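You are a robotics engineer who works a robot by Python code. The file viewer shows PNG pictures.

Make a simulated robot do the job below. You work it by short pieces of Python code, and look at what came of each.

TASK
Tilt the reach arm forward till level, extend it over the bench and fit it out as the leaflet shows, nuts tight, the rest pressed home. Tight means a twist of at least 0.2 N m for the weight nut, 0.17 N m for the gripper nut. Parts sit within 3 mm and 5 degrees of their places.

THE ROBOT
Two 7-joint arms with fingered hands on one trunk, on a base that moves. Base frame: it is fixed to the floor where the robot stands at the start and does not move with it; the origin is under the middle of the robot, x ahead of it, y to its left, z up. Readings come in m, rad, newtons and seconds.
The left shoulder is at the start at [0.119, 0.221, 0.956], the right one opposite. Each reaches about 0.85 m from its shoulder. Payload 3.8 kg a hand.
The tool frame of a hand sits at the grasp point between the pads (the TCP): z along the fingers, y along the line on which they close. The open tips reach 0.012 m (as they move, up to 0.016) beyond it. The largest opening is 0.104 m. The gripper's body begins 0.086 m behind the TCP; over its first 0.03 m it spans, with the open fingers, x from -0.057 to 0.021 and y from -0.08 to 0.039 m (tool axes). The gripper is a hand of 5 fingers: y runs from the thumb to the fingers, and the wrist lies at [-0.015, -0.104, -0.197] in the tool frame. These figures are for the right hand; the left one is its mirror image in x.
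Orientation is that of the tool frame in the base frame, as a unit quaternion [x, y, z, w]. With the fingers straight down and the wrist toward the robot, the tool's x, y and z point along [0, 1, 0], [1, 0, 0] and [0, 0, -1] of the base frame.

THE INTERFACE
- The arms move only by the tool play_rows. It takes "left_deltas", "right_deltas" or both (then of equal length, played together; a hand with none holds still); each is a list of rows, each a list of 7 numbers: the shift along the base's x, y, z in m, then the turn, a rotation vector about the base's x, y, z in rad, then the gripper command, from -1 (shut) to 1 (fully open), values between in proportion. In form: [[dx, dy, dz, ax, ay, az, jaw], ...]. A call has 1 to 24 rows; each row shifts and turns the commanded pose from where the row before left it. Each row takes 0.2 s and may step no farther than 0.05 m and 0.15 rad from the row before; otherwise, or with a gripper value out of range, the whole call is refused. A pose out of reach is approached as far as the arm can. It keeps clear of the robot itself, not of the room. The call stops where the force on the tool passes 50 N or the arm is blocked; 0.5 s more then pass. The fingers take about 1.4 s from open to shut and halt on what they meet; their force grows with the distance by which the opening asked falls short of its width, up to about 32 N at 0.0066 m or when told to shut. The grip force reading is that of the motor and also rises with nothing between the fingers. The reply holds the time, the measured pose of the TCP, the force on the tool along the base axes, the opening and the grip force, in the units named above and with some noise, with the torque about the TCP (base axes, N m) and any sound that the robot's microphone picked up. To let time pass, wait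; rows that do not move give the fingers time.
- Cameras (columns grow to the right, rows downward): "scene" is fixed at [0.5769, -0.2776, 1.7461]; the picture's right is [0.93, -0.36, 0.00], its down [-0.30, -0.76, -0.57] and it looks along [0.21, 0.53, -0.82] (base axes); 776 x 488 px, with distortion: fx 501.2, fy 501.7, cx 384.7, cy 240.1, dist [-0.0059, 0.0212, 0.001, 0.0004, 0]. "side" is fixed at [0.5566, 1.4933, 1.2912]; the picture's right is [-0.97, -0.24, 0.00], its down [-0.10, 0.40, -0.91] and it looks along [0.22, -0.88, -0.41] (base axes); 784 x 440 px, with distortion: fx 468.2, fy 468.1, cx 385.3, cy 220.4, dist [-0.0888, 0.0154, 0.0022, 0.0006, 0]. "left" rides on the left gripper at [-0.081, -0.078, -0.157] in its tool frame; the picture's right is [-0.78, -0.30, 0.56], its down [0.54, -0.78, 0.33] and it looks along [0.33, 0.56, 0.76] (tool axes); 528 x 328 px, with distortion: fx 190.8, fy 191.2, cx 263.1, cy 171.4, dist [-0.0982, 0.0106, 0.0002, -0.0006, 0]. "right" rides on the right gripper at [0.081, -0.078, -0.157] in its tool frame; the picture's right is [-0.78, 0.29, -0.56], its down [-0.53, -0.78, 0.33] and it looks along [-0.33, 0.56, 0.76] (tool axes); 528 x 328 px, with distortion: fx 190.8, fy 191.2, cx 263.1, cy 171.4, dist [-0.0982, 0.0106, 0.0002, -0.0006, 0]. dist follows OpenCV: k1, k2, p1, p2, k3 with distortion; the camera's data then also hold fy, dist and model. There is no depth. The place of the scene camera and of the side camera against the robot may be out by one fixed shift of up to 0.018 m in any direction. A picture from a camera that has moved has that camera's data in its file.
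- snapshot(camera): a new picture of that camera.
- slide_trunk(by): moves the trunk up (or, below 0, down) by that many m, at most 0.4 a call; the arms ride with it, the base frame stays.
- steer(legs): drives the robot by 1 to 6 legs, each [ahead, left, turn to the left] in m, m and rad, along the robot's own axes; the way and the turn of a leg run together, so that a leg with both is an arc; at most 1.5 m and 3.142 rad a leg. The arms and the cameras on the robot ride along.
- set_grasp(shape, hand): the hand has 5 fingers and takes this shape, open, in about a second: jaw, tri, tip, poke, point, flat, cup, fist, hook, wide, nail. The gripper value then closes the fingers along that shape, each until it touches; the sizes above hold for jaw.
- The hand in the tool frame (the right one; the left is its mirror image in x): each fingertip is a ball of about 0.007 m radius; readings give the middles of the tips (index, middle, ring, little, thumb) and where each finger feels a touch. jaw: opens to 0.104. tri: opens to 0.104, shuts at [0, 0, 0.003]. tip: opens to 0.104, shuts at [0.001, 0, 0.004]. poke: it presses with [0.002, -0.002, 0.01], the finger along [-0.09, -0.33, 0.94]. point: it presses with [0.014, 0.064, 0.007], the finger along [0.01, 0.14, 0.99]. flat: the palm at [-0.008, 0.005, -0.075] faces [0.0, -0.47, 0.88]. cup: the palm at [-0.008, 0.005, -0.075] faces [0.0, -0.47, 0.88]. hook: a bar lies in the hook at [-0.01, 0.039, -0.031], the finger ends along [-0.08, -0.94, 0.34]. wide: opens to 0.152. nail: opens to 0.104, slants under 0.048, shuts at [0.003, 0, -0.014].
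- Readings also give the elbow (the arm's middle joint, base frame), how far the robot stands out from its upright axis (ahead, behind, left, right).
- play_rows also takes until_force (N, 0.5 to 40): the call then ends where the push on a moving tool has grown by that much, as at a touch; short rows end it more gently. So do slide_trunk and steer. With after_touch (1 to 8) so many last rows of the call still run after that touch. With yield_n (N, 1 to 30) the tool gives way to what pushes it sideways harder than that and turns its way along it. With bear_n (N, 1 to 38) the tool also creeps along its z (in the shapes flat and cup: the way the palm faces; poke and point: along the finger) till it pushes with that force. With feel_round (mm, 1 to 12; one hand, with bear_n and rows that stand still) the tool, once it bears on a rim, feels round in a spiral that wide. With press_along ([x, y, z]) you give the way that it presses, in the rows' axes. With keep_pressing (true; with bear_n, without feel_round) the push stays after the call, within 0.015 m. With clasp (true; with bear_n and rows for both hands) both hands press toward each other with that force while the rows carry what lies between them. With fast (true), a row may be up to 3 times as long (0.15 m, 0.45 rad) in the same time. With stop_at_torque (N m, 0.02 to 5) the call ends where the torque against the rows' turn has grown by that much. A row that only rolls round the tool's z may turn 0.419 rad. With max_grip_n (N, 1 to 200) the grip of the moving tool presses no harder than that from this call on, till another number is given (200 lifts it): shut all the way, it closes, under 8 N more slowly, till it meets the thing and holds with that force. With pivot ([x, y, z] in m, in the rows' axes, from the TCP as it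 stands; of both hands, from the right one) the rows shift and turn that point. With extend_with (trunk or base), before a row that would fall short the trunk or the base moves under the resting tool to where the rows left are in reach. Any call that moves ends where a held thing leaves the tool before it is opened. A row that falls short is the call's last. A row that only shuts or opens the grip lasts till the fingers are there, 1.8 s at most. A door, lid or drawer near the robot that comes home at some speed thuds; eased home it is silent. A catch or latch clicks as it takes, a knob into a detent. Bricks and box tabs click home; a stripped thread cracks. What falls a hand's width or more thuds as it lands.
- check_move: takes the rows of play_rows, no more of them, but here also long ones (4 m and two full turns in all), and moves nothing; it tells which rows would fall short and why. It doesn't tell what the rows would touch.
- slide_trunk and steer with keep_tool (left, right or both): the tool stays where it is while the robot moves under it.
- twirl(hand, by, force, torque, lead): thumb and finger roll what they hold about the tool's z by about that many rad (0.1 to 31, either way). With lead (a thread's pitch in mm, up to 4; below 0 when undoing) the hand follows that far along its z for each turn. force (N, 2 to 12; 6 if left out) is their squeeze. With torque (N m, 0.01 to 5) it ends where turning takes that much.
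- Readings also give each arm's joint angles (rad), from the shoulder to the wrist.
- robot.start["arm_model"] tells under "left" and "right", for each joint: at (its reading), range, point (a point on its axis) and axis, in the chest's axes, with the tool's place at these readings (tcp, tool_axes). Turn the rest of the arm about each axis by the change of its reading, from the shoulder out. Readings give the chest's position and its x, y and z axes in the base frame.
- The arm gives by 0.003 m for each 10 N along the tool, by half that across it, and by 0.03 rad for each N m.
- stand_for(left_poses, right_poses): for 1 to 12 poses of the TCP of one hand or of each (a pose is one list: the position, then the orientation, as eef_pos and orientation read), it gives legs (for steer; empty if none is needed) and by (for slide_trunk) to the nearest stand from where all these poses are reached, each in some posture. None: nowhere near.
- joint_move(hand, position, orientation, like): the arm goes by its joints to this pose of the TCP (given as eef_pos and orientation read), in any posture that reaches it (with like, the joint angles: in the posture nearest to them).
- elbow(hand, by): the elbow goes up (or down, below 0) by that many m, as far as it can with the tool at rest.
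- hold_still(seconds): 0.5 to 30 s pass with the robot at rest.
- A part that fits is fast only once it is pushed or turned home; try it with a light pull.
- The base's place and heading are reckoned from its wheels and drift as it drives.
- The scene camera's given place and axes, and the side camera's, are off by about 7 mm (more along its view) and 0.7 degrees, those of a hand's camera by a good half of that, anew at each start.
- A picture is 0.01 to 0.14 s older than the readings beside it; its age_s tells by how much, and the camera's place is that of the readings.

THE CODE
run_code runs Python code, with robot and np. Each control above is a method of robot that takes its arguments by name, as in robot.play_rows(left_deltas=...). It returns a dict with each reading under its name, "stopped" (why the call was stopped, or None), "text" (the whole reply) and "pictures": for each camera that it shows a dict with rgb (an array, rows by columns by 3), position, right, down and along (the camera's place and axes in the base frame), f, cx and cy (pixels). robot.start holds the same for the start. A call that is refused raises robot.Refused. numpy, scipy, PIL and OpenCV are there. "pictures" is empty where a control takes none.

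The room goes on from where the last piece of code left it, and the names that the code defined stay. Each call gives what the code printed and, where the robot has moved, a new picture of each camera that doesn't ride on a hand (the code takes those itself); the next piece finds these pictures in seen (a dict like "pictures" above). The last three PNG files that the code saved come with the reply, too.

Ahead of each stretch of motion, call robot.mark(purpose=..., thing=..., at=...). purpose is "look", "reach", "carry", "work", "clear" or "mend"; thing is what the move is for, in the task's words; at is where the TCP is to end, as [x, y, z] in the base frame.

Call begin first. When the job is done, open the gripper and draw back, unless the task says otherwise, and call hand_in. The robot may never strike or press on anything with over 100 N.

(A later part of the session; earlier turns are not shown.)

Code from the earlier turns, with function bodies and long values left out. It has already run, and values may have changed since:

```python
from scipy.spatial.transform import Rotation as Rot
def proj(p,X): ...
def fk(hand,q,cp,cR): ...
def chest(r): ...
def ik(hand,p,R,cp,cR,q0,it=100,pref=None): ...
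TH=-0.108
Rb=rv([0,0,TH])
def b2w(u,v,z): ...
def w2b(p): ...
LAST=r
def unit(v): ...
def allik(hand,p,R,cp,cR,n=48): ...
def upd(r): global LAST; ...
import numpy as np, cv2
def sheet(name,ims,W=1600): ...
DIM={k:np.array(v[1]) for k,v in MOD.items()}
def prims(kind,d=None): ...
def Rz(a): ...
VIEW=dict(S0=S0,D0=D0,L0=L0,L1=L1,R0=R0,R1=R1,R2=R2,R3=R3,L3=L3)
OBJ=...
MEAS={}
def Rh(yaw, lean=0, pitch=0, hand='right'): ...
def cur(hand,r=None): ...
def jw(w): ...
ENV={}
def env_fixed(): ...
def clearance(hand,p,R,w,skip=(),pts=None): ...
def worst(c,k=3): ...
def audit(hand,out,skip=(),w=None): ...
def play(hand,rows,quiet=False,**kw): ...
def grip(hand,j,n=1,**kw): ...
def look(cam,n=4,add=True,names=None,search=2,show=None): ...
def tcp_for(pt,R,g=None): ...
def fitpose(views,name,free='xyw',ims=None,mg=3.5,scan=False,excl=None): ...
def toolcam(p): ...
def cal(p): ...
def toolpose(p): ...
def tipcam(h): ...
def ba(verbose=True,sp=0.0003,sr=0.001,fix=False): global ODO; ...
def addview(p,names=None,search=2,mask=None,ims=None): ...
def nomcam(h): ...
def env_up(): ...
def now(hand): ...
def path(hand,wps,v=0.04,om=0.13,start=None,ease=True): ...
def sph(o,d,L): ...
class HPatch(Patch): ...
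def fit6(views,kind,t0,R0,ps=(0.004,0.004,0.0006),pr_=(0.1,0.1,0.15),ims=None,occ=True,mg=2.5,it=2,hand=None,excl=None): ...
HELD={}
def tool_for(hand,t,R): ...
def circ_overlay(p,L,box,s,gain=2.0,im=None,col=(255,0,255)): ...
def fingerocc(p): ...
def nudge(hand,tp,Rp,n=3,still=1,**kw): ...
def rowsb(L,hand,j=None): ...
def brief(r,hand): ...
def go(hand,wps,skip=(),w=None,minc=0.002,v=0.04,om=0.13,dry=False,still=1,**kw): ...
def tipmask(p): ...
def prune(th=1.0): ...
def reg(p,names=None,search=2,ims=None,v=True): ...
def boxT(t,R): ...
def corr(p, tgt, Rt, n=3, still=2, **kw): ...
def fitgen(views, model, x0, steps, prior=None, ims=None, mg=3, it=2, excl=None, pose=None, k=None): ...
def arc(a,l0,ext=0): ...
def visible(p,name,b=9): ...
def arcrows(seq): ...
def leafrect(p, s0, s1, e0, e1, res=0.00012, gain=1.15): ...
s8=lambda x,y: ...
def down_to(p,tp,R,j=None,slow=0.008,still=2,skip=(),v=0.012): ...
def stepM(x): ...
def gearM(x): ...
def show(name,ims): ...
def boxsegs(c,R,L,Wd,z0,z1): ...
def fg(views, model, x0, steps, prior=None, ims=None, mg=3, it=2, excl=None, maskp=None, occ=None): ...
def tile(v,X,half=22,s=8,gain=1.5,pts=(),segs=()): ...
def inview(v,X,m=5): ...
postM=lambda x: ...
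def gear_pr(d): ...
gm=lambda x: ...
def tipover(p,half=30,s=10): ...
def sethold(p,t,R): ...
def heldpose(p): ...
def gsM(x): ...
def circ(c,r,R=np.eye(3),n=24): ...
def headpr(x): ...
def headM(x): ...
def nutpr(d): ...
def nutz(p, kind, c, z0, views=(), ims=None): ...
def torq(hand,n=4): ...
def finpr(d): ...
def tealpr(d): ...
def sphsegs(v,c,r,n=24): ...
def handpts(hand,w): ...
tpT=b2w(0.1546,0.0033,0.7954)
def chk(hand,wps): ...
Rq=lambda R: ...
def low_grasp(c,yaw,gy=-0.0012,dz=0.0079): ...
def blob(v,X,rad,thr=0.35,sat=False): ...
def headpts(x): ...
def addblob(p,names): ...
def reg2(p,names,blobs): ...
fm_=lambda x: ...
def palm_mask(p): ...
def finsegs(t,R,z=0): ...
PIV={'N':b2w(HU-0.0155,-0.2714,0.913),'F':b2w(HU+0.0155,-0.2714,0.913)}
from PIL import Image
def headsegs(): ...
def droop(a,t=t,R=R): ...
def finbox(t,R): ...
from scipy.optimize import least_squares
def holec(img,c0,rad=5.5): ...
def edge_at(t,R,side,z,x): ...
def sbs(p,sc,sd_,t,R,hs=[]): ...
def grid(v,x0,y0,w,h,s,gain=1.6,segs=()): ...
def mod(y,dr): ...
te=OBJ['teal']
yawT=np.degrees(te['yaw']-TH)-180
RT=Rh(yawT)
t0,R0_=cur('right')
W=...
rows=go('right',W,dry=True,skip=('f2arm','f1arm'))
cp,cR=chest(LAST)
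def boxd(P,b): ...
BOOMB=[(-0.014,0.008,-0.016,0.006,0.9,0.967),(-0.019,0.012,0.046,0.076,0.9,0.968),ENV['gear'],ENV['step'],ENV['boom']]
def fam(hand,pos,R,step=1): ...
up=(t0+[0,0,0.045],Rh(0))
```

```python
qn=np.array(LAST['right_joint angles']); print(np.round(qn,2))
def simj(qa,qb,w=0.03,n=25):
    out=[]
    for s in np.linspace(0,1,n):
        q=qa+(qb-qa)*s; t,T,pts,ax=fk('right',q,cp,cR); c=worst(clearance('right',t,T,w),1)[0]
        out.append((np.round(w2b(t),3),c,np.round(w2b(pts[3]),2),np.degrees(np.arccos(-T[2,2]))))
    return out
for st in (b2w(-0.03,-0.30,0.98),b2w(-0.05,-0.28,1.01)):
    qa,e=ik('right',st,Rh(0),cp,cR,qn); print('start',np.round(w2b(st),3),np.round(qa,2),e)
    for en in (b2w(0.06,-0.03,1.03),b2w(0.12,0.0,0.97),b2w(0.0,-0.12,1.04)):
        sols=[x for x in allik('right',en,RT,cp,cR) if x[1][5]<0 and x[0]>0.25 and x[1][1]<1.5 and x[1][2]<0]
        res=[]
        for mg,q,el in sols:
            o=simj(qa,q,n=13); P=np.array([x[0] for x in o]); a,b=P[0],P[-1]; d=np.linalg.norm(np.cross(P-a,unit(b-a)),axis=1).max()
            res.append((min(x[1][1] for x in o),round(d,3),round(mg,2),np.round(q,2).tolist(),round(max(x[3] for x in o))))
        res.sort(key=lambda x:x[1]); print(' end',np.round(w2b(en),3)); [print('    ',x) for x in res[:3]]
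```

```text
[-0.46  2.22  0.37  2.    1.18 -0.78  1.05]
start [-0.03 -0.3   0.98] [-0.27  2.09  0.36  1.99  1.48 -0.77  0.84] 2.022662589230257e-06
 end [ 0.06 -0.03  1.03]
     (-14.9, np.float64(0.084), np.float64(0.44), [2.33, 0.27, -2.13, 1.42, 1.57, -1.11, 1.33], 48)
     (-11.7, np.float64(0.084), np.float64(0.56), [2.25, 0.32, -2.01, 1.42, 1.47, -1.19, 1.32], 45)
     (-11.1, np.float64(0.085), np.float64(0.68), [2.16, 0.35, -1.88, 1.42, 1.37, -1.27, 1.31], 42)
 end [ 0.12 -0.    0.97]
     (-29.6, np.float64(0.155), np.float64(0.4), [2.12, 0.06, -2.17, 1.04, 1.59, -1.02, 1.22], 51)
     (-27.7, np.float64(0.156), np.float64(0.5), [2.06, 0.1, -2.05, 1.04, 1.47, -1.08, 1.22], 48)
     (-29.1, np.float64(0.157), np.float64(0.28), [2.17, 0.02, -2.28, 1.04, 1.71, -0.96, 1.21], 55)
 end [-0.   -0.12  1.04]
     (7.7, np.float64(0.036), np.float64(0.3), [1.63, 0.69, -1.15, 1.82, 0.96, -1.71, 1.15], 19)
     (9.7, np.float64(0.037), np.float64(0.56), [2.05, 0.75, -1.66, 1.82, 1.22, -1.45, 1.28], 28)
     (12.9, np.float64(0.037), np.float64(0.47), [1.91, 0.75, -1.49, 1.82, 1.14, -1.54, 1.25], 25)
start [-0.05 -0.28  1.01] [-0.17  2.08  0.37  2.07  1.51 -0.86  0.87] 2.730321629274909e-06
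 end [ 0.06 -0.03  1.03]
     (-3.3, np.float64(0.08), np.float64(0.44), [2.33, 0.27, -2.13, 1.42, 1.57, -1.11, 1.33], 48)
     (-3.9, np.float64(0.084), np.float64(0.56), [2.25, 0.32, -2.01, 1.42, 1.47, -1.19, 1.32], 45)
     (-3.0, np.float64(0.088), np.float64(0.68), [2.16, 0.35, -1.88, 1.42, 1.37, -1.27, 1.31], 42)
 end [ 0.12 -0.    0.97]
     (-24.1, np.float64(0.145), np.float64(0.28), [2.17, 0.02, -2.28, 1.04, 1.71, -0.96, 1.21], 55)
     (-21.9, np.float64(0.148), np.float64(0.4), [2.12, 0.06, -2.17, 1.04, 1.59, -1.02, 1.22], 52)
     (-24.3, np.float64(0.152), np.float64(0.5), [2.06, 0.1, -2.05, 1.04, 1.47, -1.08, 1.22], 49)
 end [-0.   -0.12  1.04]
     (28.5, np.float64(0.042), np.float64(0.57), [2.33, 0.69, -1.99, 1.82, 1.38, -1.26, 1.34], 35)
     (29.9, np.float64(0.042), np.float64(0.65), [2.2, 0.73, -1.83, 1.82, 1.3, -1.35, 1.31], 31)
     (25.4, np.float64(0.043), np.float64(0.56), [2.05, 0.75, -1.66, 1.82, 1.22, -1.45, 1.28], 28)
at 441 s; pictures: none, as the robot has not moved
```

```python
st=b2w(-0.045,-0.285,1.005); qa,e=ik('right',st,Rh(-3),cp,cR,qn)
en=b2w(-0.02,-0.13,1.035)
sols=[x for x in allik('right',en,RT,cp,cR) if x[1][5]<0 and x[0]>0.2 and x[1][1]<1.5 and x[1][2]<0]
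res=[]
for mg,q,el in sols:
    o=simj(qa,q,n=17); P=np.array([x[0] for x in o]); a,b=P[0],P[-1]; d=np.linalg.norm(np.cross(P-a,unit(b-a)),axis=1).max()
    res.append((q,min(x[1][1] for x in o),d)); print(min((x[1] for x in o),key=lambda c:c[1]),round(d,3),round(mg,2),np.round(q,2).tolist(),round(max(x[3] for x in o)),np.round(w2b(el),2),P[:,2].min())
```

```text
('studN', 27.5) 0.057 0.24 [2.63, 0.62, -2.32, 1.92, 1.54, -1.05, 1.4] 42 [-0.33 -0.37  1.32] 0.979
('studN', 26.5) 0.045 0.37 [2.52, 0.69, -2.19, 1.92, 1.46, -1.15, 1.39] 38 [-0.32 -0.38  1.29] 0.978
('studN', 23.2) 0.038 0.53 [2.39, 0.75, -2.04, 1.92, 1.38, -1.25, 1.37] 34 [-0.31 -0.39  1.27] 0.976
('studN', 24.3) 0.036 0.59 [2.24, 0.79, -1.87, 1.92, 1.3, -1.35, 1.35] 30 [-0.31 -0.4   1.24] 0.974
('studN', 27.7) 0.036 0.56 [2.09, 0.81, -1.69, 1.92, 1.23, -1.45, 1.32] 27 [-0.3  -0.41  1.21] 0.973
('studN', 26.1) 0.036 0.47 [1.92, 0.82, -1.5, 1.92, 1.15, -1.54, 1.28] 24 [-0.29 -0.41  1.18] 0.97
('studN', 29.0) 0.037 0.38 [1.76, 0.8, -1.32, 1.92, 1.06, -1.63, 1.23] 21 [-0.28 -0.4   1.15] 0.968
('studN', 28.0) 0.038 0.29 [1.61, 0.76, -1.15, 1.92, 0.98, -1.72, 1.18] 18 [-0.28 -0.4   1.12] 0.965
('f2arm', 24.5) 0.04 0.21 [1.48, 0.71, -0.99, 1.92, 0.88, -1.8, 1.12] 15 [-0.27 -0.38  1.09] 0.961
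at 441 s; pictures: none, as the robot has not moved
```

```python
st=b2w(-0.045,-0.285,1.02); t0,R0_=cur('right')
robot.mark(purpose='clear',thing='second gear finger',at=[float(a) for a in st])
r=go('right',[(t0+[0,0,0.012],R0_,jw(0.015),0.008),(t0+Rb@np.array([0,0.004,0.035]),R0_,jw(0.025),0.02),(st,Rh(-3),jw(0.05))],skip=('f2arm','f1arm','headp'),still=0)
qa=np.array(r['right_joint angles'])
q=min((x[0] for x in res),key=lambda q:abs(q[0]-1.76)); o=simj(qa,q,w=0.05,n=17); print(min((x[1] for x in o),key=lambda c:c[1]))
assert min(x[1][1] for x in o)>20
robot.mark(purpose='reach',thing='teal top plate',at=[float(a) for a in tpT])
r=robot.joint_move(hand='right',position=[float(a) for a in en],orientation=[float(a) for a in Rot.from_matrix(RT).as_quat()],like=[float(a) for a in q]); upd(r); brief(r,'right')
W=[(b2w(0.075,-0.035,1.01),RT,jw(0.076)),(tpT+Rb@np.array([-0.005,0,0.13]),RT,jw(0.076)),(tpT+[0,0,0.04],RT,jw(0.076),0.025)]
rows=go('right',W,dry=True); print(len(rows))
```

```text
rows 6 clear [('gN0', 2.5), ('gF0', 3.8), ('gN1', 4.0), ('f1g2', 10.9)] ik [0.52, 0.5, 0.47]
right t 442.2  | b [-0.0467 -0.2851  1.0228] yaw -3.1 z [ 0.  0. -1.] F [ 0.  -0.1  0.4]  T [-0.    0.01  0.02] w 0.0469 g 0.1 tips [[0.4, 31.8, 3.3], [-0.6, -32.2, 3.1]] elb [-0.43 -0.47  1.27] q [-0.17  2.07  0.41  2.05  1.51 -0.92  0.9 ]
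('studF', 31.1)
right t 446.2  | b [-0.0204 -0.1304  1.0354] yaw -10.5 z [-0.006  0.    -1.   ] F [-1.3 -0.5 -1.2]  T [-0.02 -0.02 -0.01] w 0.0473 g 0.1 tips [[0.4, 31.8, 3.3], [0.0, -33.7, 2.5]] elb [-0.28 -0.4   1.14] q [ 1.7   0.79 -1.26  1.92  1.03 -1.66  1.21]
rows 12 clear [('green2', 36.6), ('step', 40.8), ('bench', 44.1), ('tray', 45.2)] ik [0.64, 0.69, 0.52, 0.4, 0.36]
check: every row is in reach
right fingertips at the last pose, as now bent (base frame): [[1.152, 0.384, 0.831], [1.115, 0.386, 0.882], [1.107, 0.372, 0.891], [1.103, 0.361, 0.897], [1.09, 0.403, 0.832]]
13
at 446 s; pictures: scene, side
```

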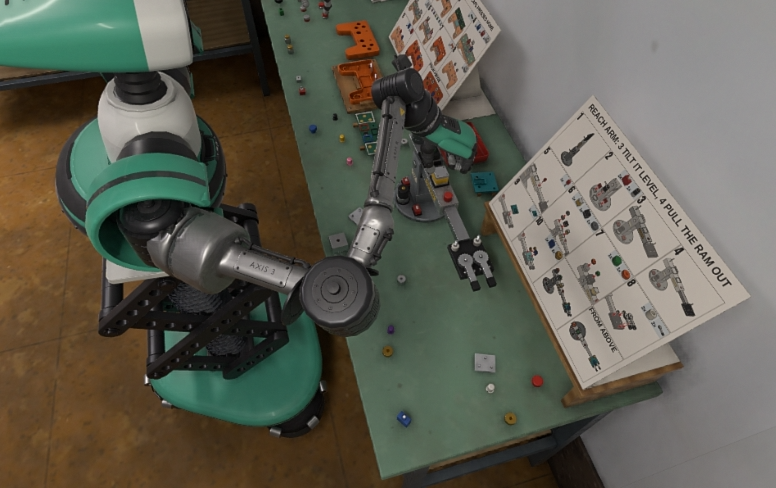

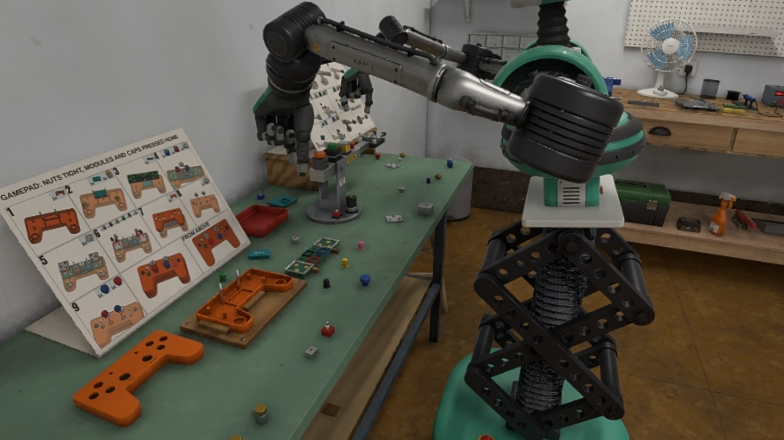

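```python
pT0=look('right',4)
r=go('right',W,still=2)
p=look('right',4); sc=look('scene',4,add=False); sd_=look('side',4,add=False)
Image.fromarray(np.clip(p['rgb']*1.3,0,255).astype('uint8')).resize((1584,984),Image.BICUBIC).save('a.png')
Image.fromarray(np.clip(pT0['rgb']*1.3,0,255).astype('uint8')).resize((1584,984),Image.BICUBIC).save('b.png')
sheet('c.png',[tile(sd_,b2w(0.04,0,0.97),60,7,1.4),tile(sc,b2w(0.06,0,0.95),70,5,1.4)])
```

```text
rows 12 clear [('green2', 36.6), ('step', 40.8), ('bench', 44.1), ('tray', 45.2)] ik [0.64, 0.69, 0.52, 0.4, 0.36]
right t 449.2  | b [0.1526 0.0052 0.8354] yaw -10.4 z [ 0.004 -0.002 -1.   ] F [-0.7  0.7  1.2] Fm [ 0.1  0.4 -0.4] T [-0.02  0.02  0.  ] w 0.0783 g 0.1 tips [[0.9, 44.8, 4.1], [0.4, -46.0, 3.2]] elb [-0.22 -0.18  1.07] q [ 1.49 -0.03 -1.42  0.66  0.76 -1.09  1.03]
at 449 s; pictures: scene, side, a.png, b.png, c.png
```

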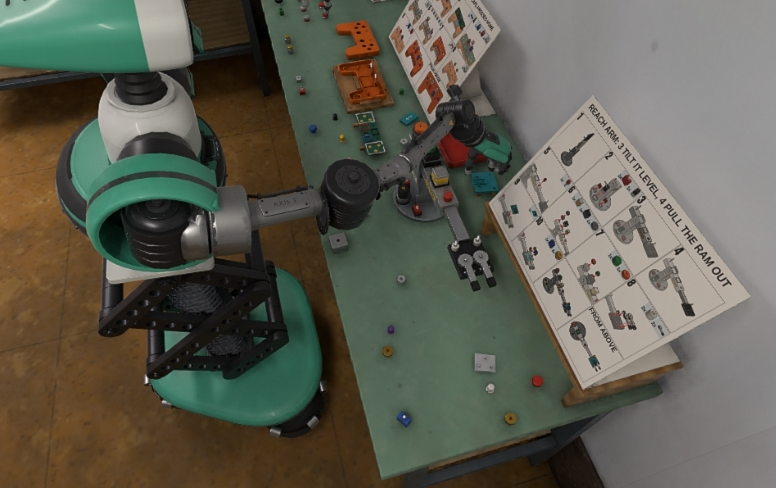

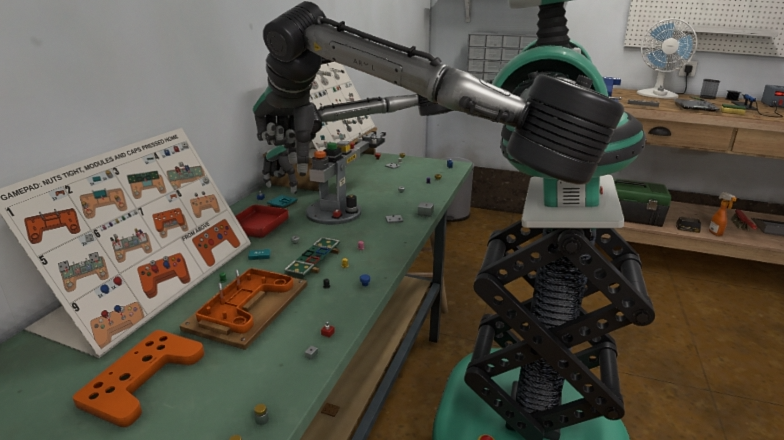

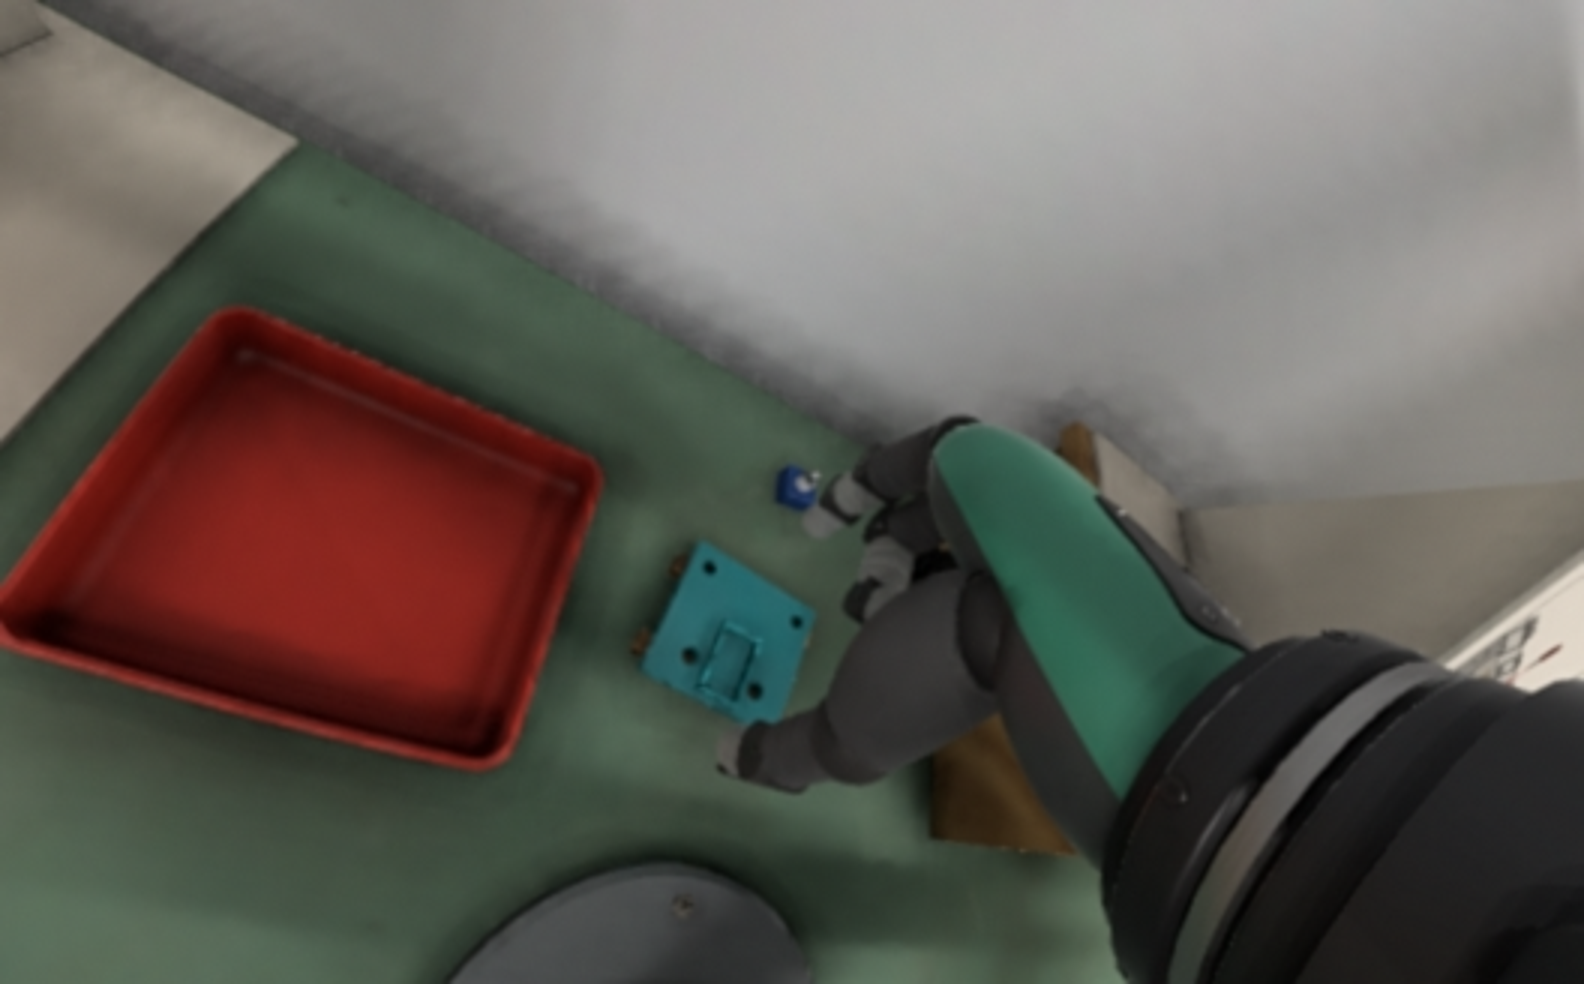

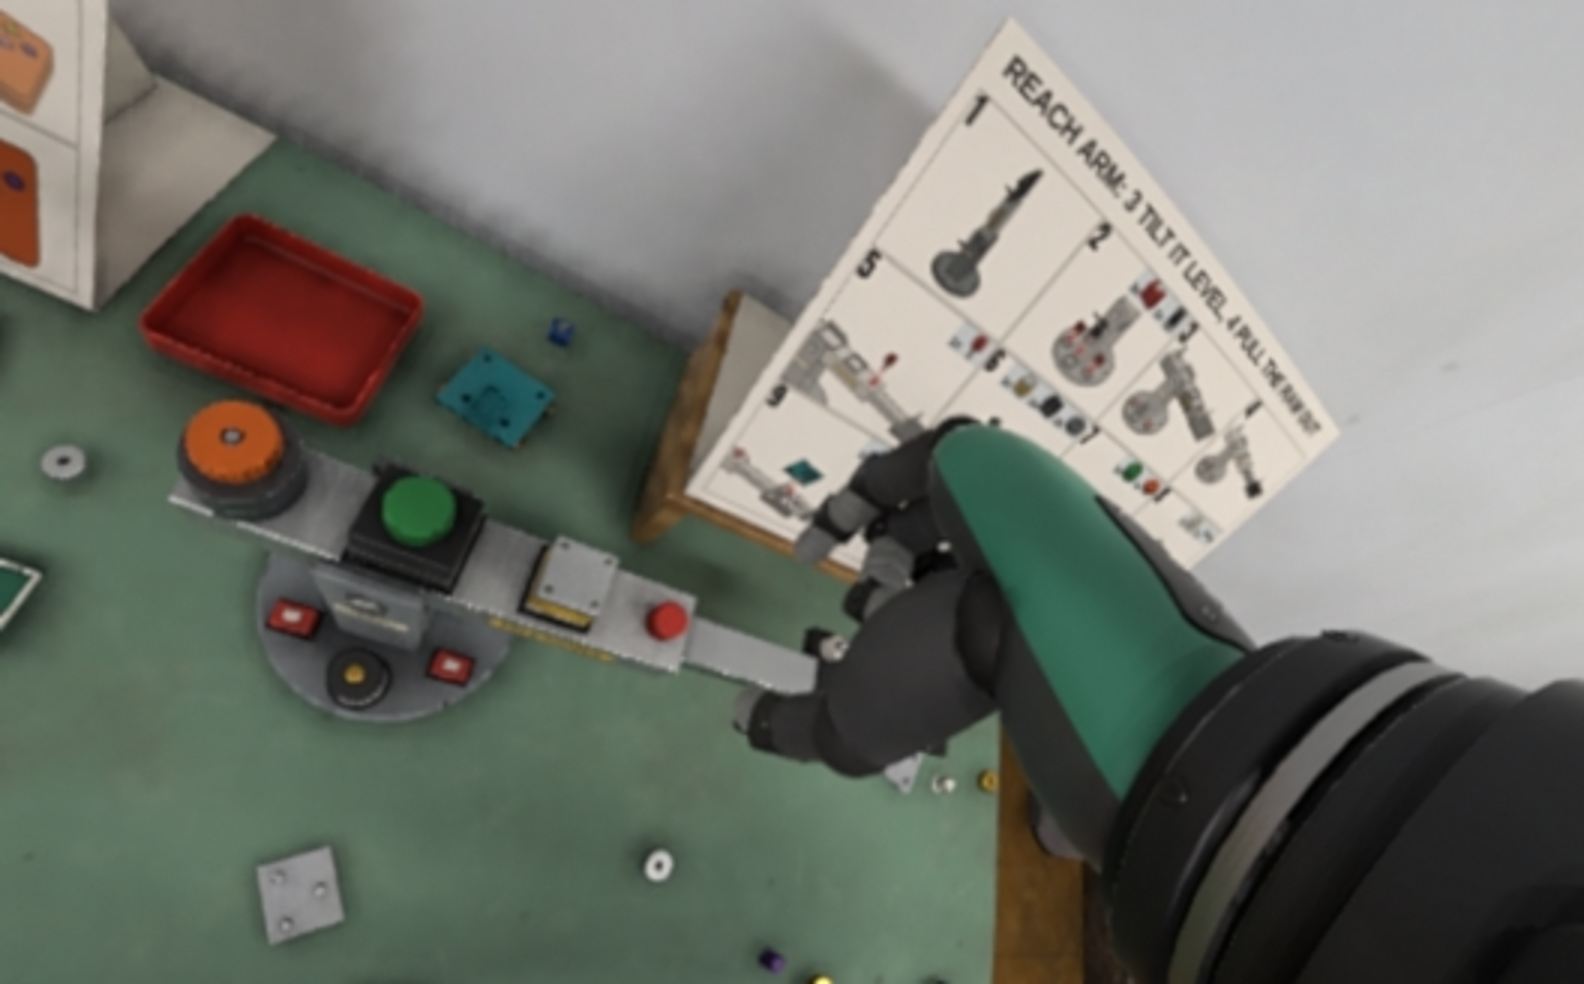

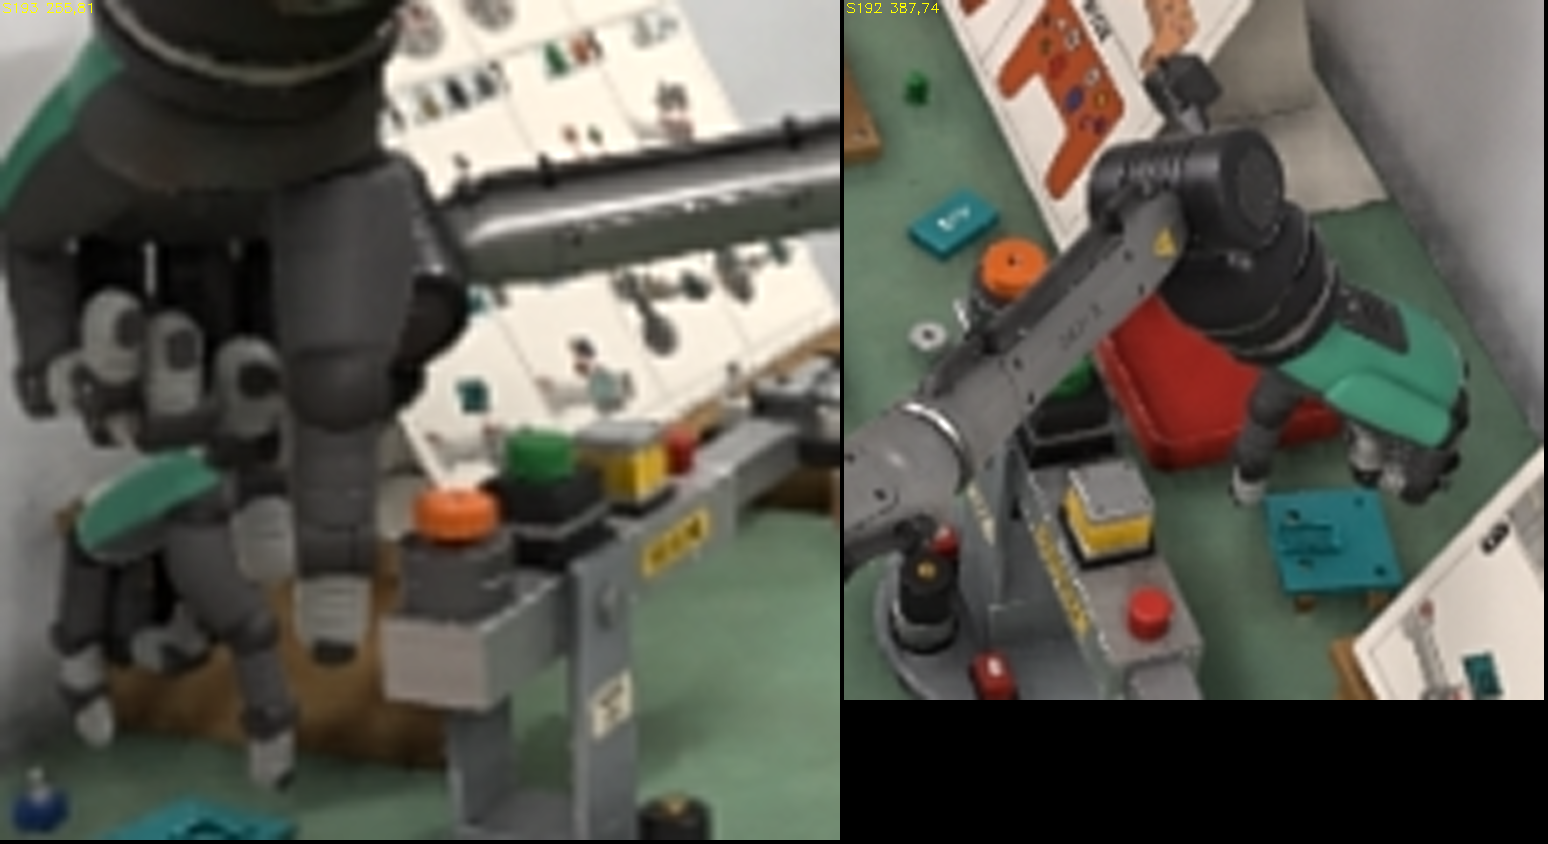

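```python
pT1=p
reg(pT0,['pin2','green2','greynut','sw1','sw2','greynut2','purple'])
Rte=Rz(te['yaw']); HL=np.array([[-0.0206,0.0228,0],[-0.0206,-0.0228,0],[0.0158,0.0153,0],[0.0158,-0.0153,0]])
def tealsegs(t,R,HL=None,L=0.0572,Wd=0.0615):
    HL=globals()['HL'] if HL is None else HL
    S=boxsegs(t,R,L,Wd,-0.004,0)
    for h in HL: S+=circ(t+R@h,0.003,R,10)
    S+=boxsegs(t+R@np.array([SOCKX,0,0]),R,0.0241,0.0123,0.003,0.003)
    return S
SOCKX=0.0116
vs=[pT1,pT0,sc,VIEW['R169'],VIEW['R175'],VIEW['R153']]
sheet('a.png',[tile(v,te['p'],38 if v in (pT1,) else 30,520/76 if v is pT1 else 520/60,1.8,segs=tealsegs(te['p'],Rte)) for v in vs]) if False else None
T=[]
for v in vs:
    h=40 if v is pT1 else 30
    T.append(tile(v,te['p'],h,int(520/2/h*10)/10,1.8,segs=tealsegs(te['p'],Rte)))
sheet('a.png',T)
sheet('b.png',[grid(pT1,205,175,76,72,14,gain=1.8)])
```

```text
R190 dp [ 0.4 -0.9 -0.5 -0.5 -0.2  1. ] [('greynut', 0.22), ('greynut2', 0.22), ('sw2', 0.06), ('sw1', 0.1), ('pin2', 0.27), ('green2', 0.19), ('orange2', 0.33)] dropped [('R190', 'step2'), ('R190', 'w1on'), ('R190', 'w2on')]
at 449 s; pictures: a.png, b.png
```

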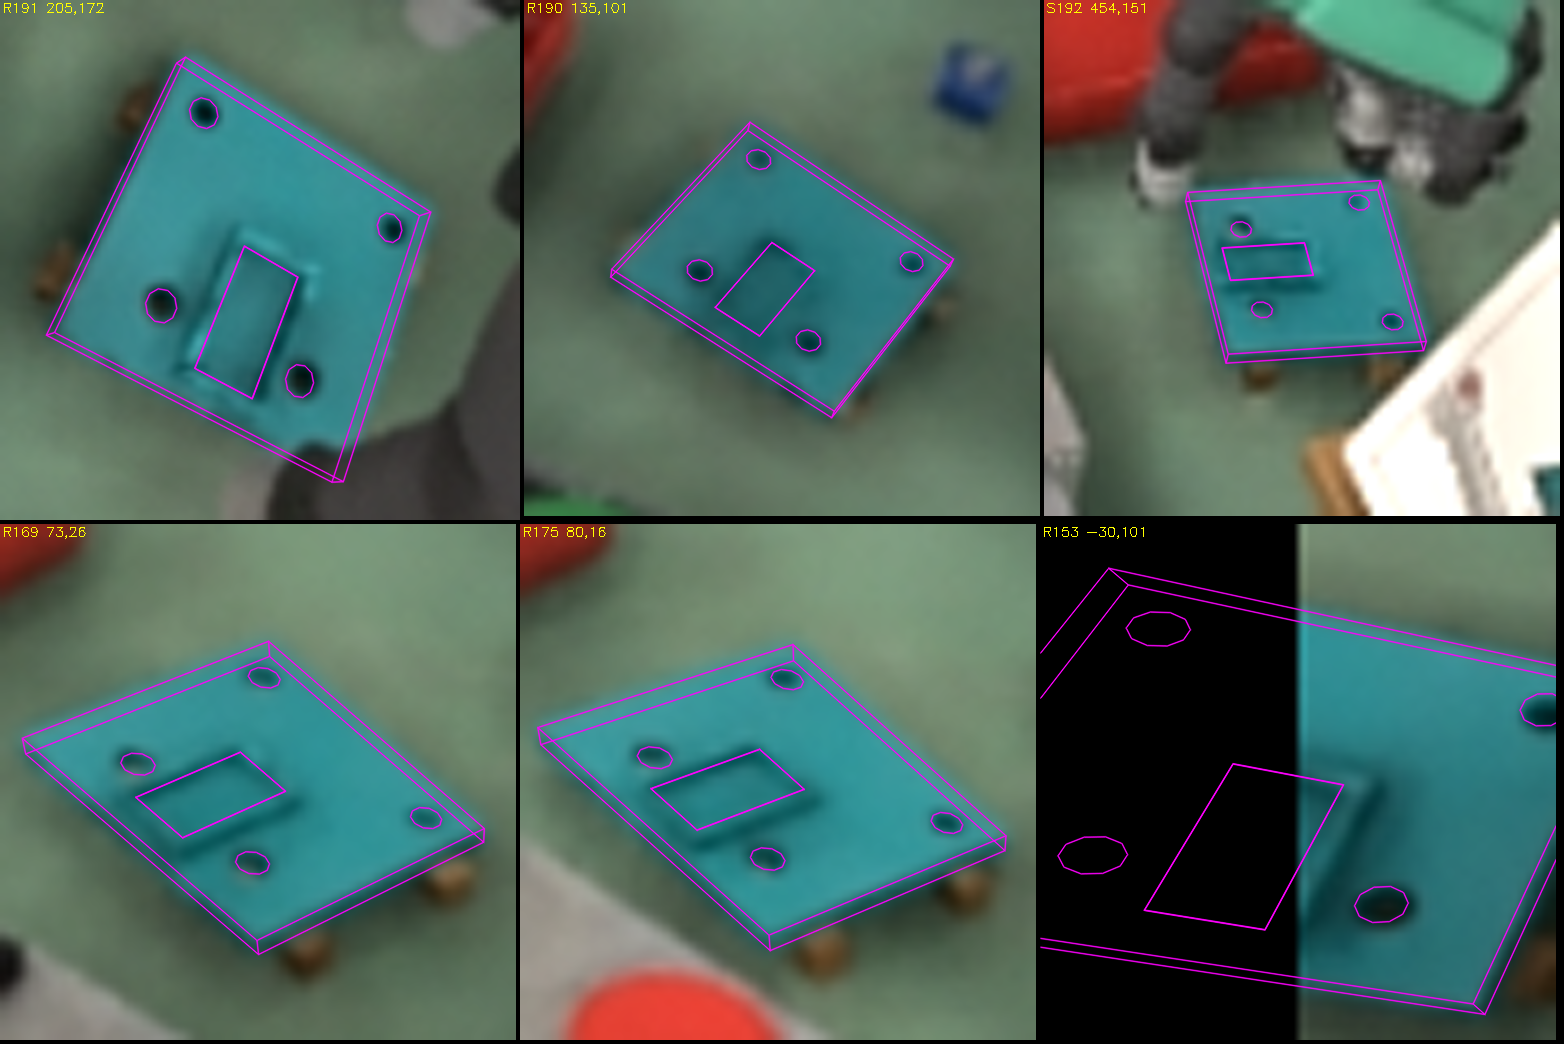

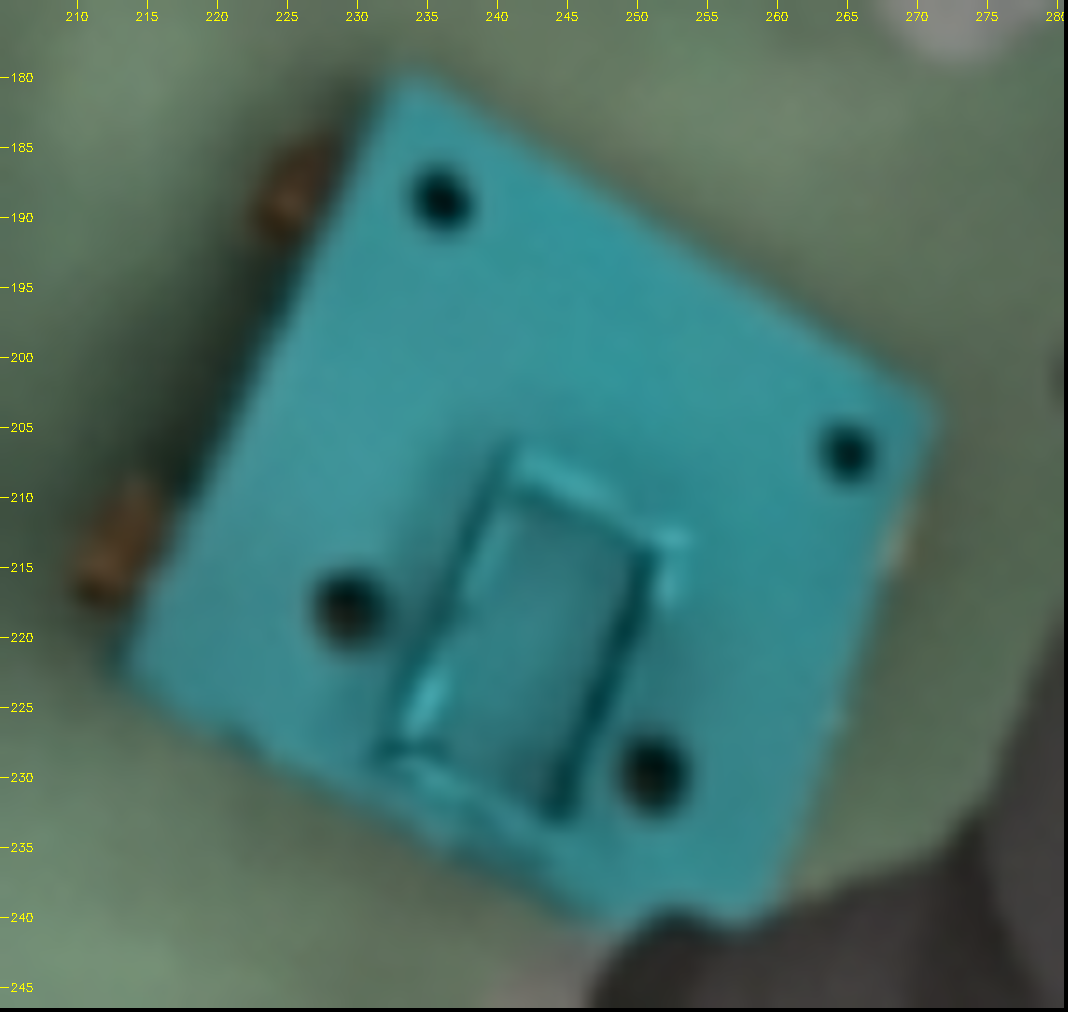

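```python
def holes_in(v,t,R,HL,idx=range(4)):
    q=cal(v); im=np.asarray(v['rgb'],float)[...,1:2].repeat(3,2); out={}
    for i in idx:
        c=proj(q,t+R@HL[i])
        if not(8<c[0]<im.shape[1]-8 and 8<c[1]<im.shape[0]-8): continue
        rad=np.linalg.norm(proj(q,t+R@HL[i]+np.array(q['right'])*0.003)-c)+2.4
        h=holec(im,c,rad); h=holec(im,h,rad); out[i]=h
    return out
OB={v['name']:holes_in(v,te['p'],Rte,HL) for v in vs}
def mkH(y): return np.array([[-0.0206,y[0],0],[-0.0206,-y[0],0],[y[2],y[1],0],[y[2],-y[1],0]])
def f(y):
    t=b2w(*y[:3]); R=Rz(TH+y[3]); H=mkH(y[4:7]); r=[]
    for v in vs:
        for i,h in OB[v['name']].items(): r.append((proj(cal(v),t+R@H[i])-h)*(1.5 if v is pT1 else 0.6))
    return np.concatenate(r)
s=least_squares(f,np.r_[w2b(te['p']),te['yaw']-TH,0.0228,0.0153,0.0158],x_scale=[1e-3]*3+[0.02]+[1e-3]*3); print(np.round(s.x,4),np.degrees(s.x[3]),np.round(s.fun,2))
# close view alone, z fixed
def f1_(y):
    t=b2w(y[0],y[1],s.x[2]); R=Rz(TH+y[2]); H=mkH(y[3:6]); return np.concatenate([proj(cal(pT1),t+R@H[i])-h for i,h in OB[pT1['name']].items()])
s1=least_squares(f1_,np.r_[s.x[:2],s.x[3:]],x_scale=[1e-3,1e-3,0.02]+[1e-3]*3); print(np.round(s1.x,4),np.degrees(s1.x[2]),np.round(s1.fun,2))
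HL=mkH(s1.x[3:6]); tT=b2w(s1.x[0],s1.x[1],s.x[2]); RTe=Rz(TH+s1.x[2])
sheet('a.png',[grid(pT1,205,175,76,72,14,gain=1.8,segs=tealsegs(tT,RTe))])
```

```text
[0.1541 0.0032 0.7943 2.9526 0.0231 0.0156 0.0151] 169.17323689301173 [-0.11  0.16 -0.11  0.16 -0.11  0.37 -0.09  0.07  0.09 -0.22 -0.15 -0.07  0.08 -0.25  0.02 -0.42  0.15  0.11  0.35 -0.11 -0.02  0.85 -0.01 -0.2   0.22  0.
  0.06 -0.11  0.03 -0.14  0.48  0.04  0.07 -0.    0.15 -0.13  0.15 -0.06  0.36 -0.03 -0.18 -0.36 -0.22 -0.44]
[0.1543 0.0032 2.9538 0.0231 0.0155 0.0151] 169.24252958487008 [-0.02 -0.03 -0.03  0.   -0.01  0.08  0.06 -0.06]
at 449 s; pictures: a.png
```

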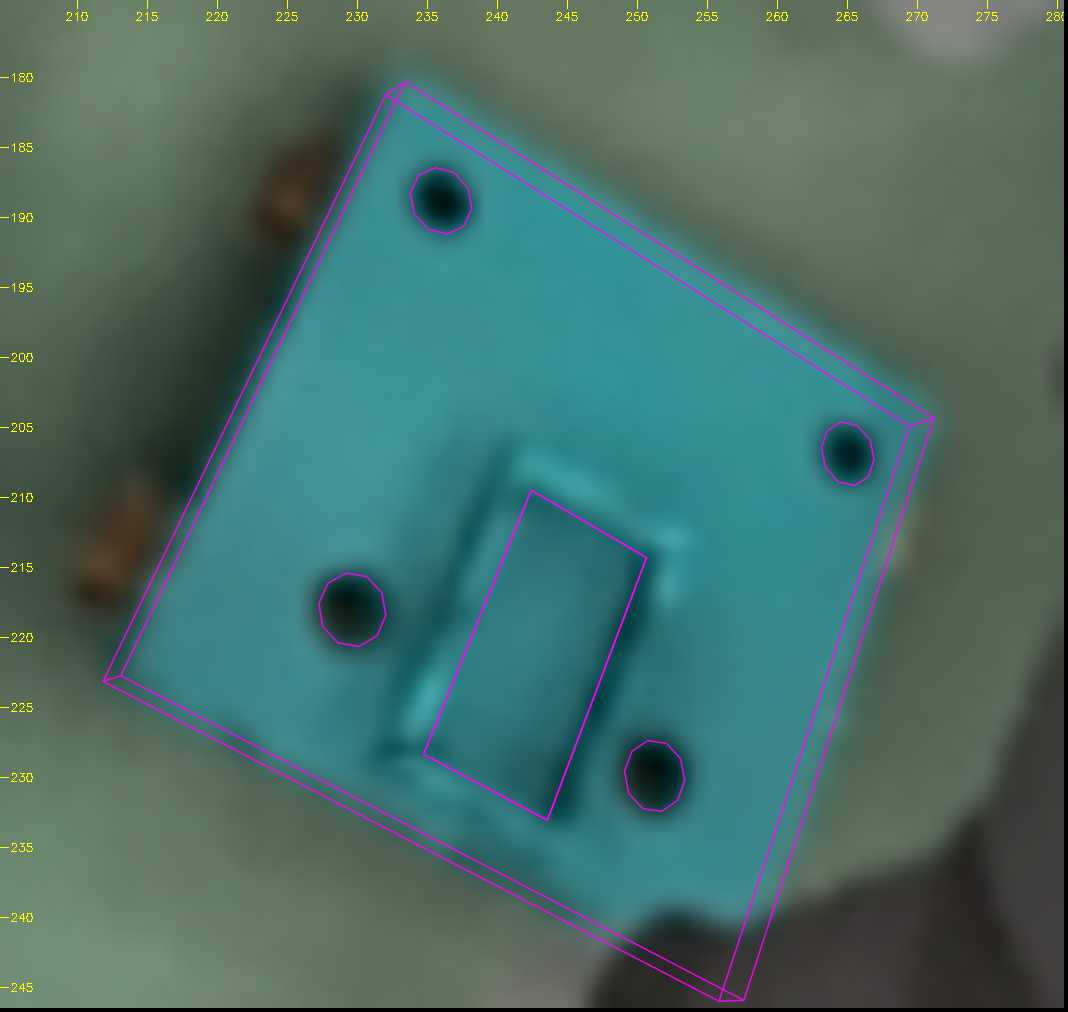

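```python
te['p']=tT; te['yaw']=TH+s1.x[2]; yawT=np.degrees(s1.x[2])-180; RT=Rh(yawT)
cT=tT+RTe@np.array([-0.0004,0,-0.002]); tpT=cT-RT@np.array([0.001,-0.0005,0.004]); print(w2b(tpT))
robot.mark(purpose='reach',thing='teal top plate',at=[float(a) for a in tpT])
rows,out=path('right',[(tpT+[0,0,0.012],RT,jw(0.072),0.012),(tpT,RT,None,0.006)],start=toolpose(pT1)); audit('right',out,())
r=play('right',rows+[[0,0,0,0,0,0,rows[-1][6]]],until_force=5)
p=look('right',4); sd_=look('side',4,add=False)
ob=holes_in(p,tT,RTe,HL); print({i:np.round(h-proj(cal(p),tT+RTe@HL[i]),2) for i,h in ob.items()})
print('tool',np.round(w2b(toolpose(p)[0]),4))
sheet('a.png',[tile(p,tT,50,7,1.8,segs=tealsegs(tT,RTe)),tile(sd_,b2w(0.05,0,0.9),60,7,1.4)])
```

```text
[0.155  0.002  0.7963]
rows 6 clear [('bench', 5.0), ('green2', 9.0), ('step', 12.0), ('tower', 27.2)] ik [0.37, 0.32, 0.31]
right t 451.8  | b [0.1528 0.0028 0.794 ] yaw -10.9 z [ 0.003 -0.    -1.   ] F [-0.2 -0.  -0.2]  T [0.01 0.01 0.01] w 0.0732 g 0.0 tips [[-0.3, 43.2, 3.6], [0.0, -43.2, 3.7]] elb [-0.23 -0.16  1.06] q [ 1.43 -0.09 -1.43  0.52  0.73 -1.    1.02]
{0: array([0.83, 0.7 ]), 1: array([-0.42,  0.27]), 2: array([-0.54,  0.01]), 3: array([-0.71,  0.24])}
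tool [0.155  0.0018 0.7946]
at 452 s; pictures: scene, side, a.png
```

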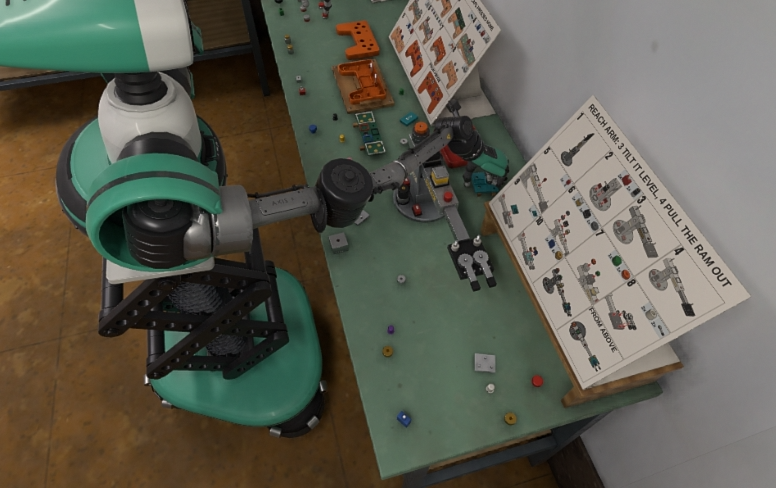

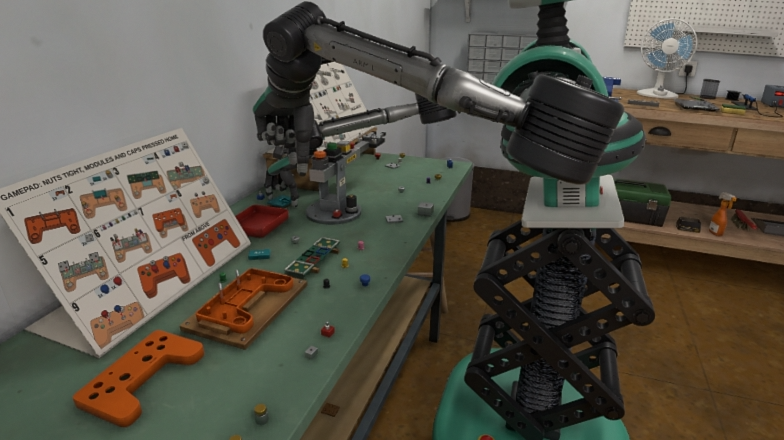

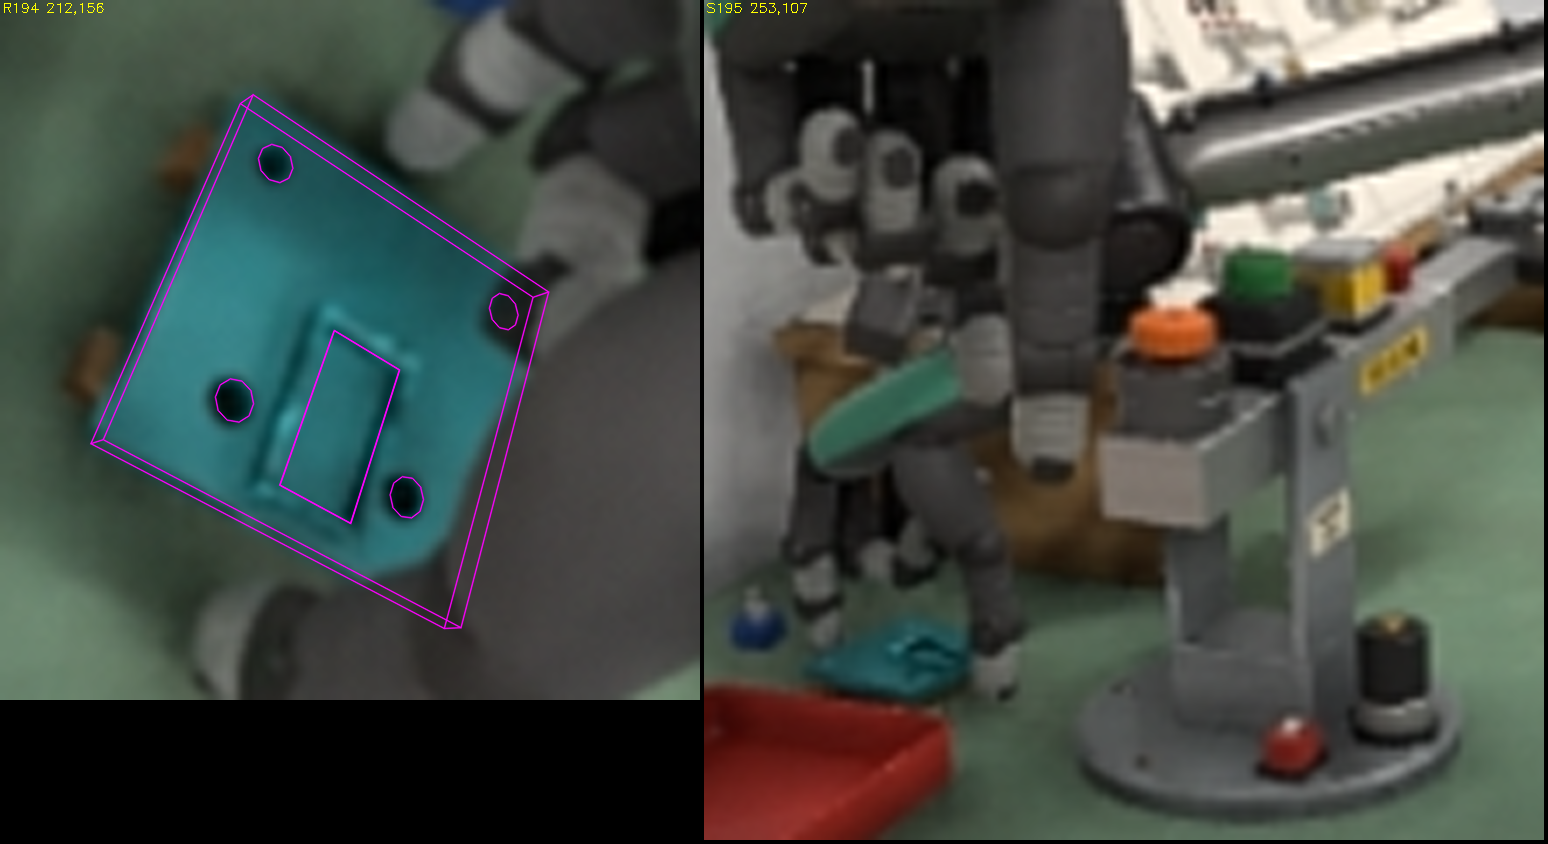

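```python
r=play('right',rowsb([[0,0,0]]*4,'right',-1),max_grip_n=20)
p=look('right',4)
def plate_fit(v,t0,R0,prior=(0.002,0.002,0.001,0.01,0.01,0.05),idx=(1,2,3),verbose=True):
    t,R=t0,R0
    for it in range(2):
        ob=holes_in(v,t,R,HL,idx)
        def f(y):
            R_=Rot.from_rotvec(Rb@y[3:]).as_matrix()@R0; t_=t0+Rb@y[:3]
            return np.r_[np.concatenate([proj(cal(v),t_+R_@HL[i])-h for i,h in ob.items()])/0.1,y/np.array(prior)]
        s=least_squares(f,np.zeros(6),x_scale=[1e-3]*3+[0.02]*3); y=s.x
        R=Rot.from_rotvec(Rb@y[3:]).as_matrix()@R0; t=t0+Rb@y[:3]
    if verbose: print('plate fit d',np.round(y[:3]*1e3,2),np.round(np.degrees(y[3:]),2),'res',np.round(s.fun[:-6]*0.1,2),'at',np.round(w2b(t),4),'hd %.2f'%((np.degrees(np.arctan2(R[1,0],R[0,0])-TH)+180)%360-180),np.round(Rb.T@R[:,2],3))
    return t,R
t,R=plate_fit(p,tT,RTe); sethold(p,t,R); RG3=p; print(np.round(HELD['right'][1],3))
sheet('a.png',[tile(p,t,50,7,1.8,segs=tealsegs(t,R)),tile(p,t,50,7,1.8)])
```

```text
right t 453.7  | b [0.1528 0.0029 0.7941] yaw -10.9 z [ 0.003 -0.    -1.   ] F [ 0.   0.7 -0.9] Fm [0.1 0.1 0.2] T [-0.03 -0.    0.01] w 0.0488 g 20.3 tips [[0.2, 33.1, 4.2], [0.2, -33.1, 3.5]] elb [-0.23 -0.16  1.06] q [ 1.43 -0.09 -1.43  0.52  0.73 -1.    1.02]
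   > right_touch: [[-0.0001, 0.0291, 0.0044], -, -, -, [0.0, -0.0293, 0.0032]]
plate fit d [ 0.93  0.52 -0.42] [-0.13  0.43  0.77] res [ 0.03 -0.03 -0.01 -0.01 -0.01  0.04] at [0.1552 0.0037 0.7939] hd 170.01 [0.007 0.002 1.   ]
in tool [ 0.0019 -0.0002  0.0008]
[[-0.017 -1.     0.004]
 [-1.     0.017  0.013]
 [-0.013 -0.003 -1.   ]]
at 454 s; pictures: scene, side, a.png
```

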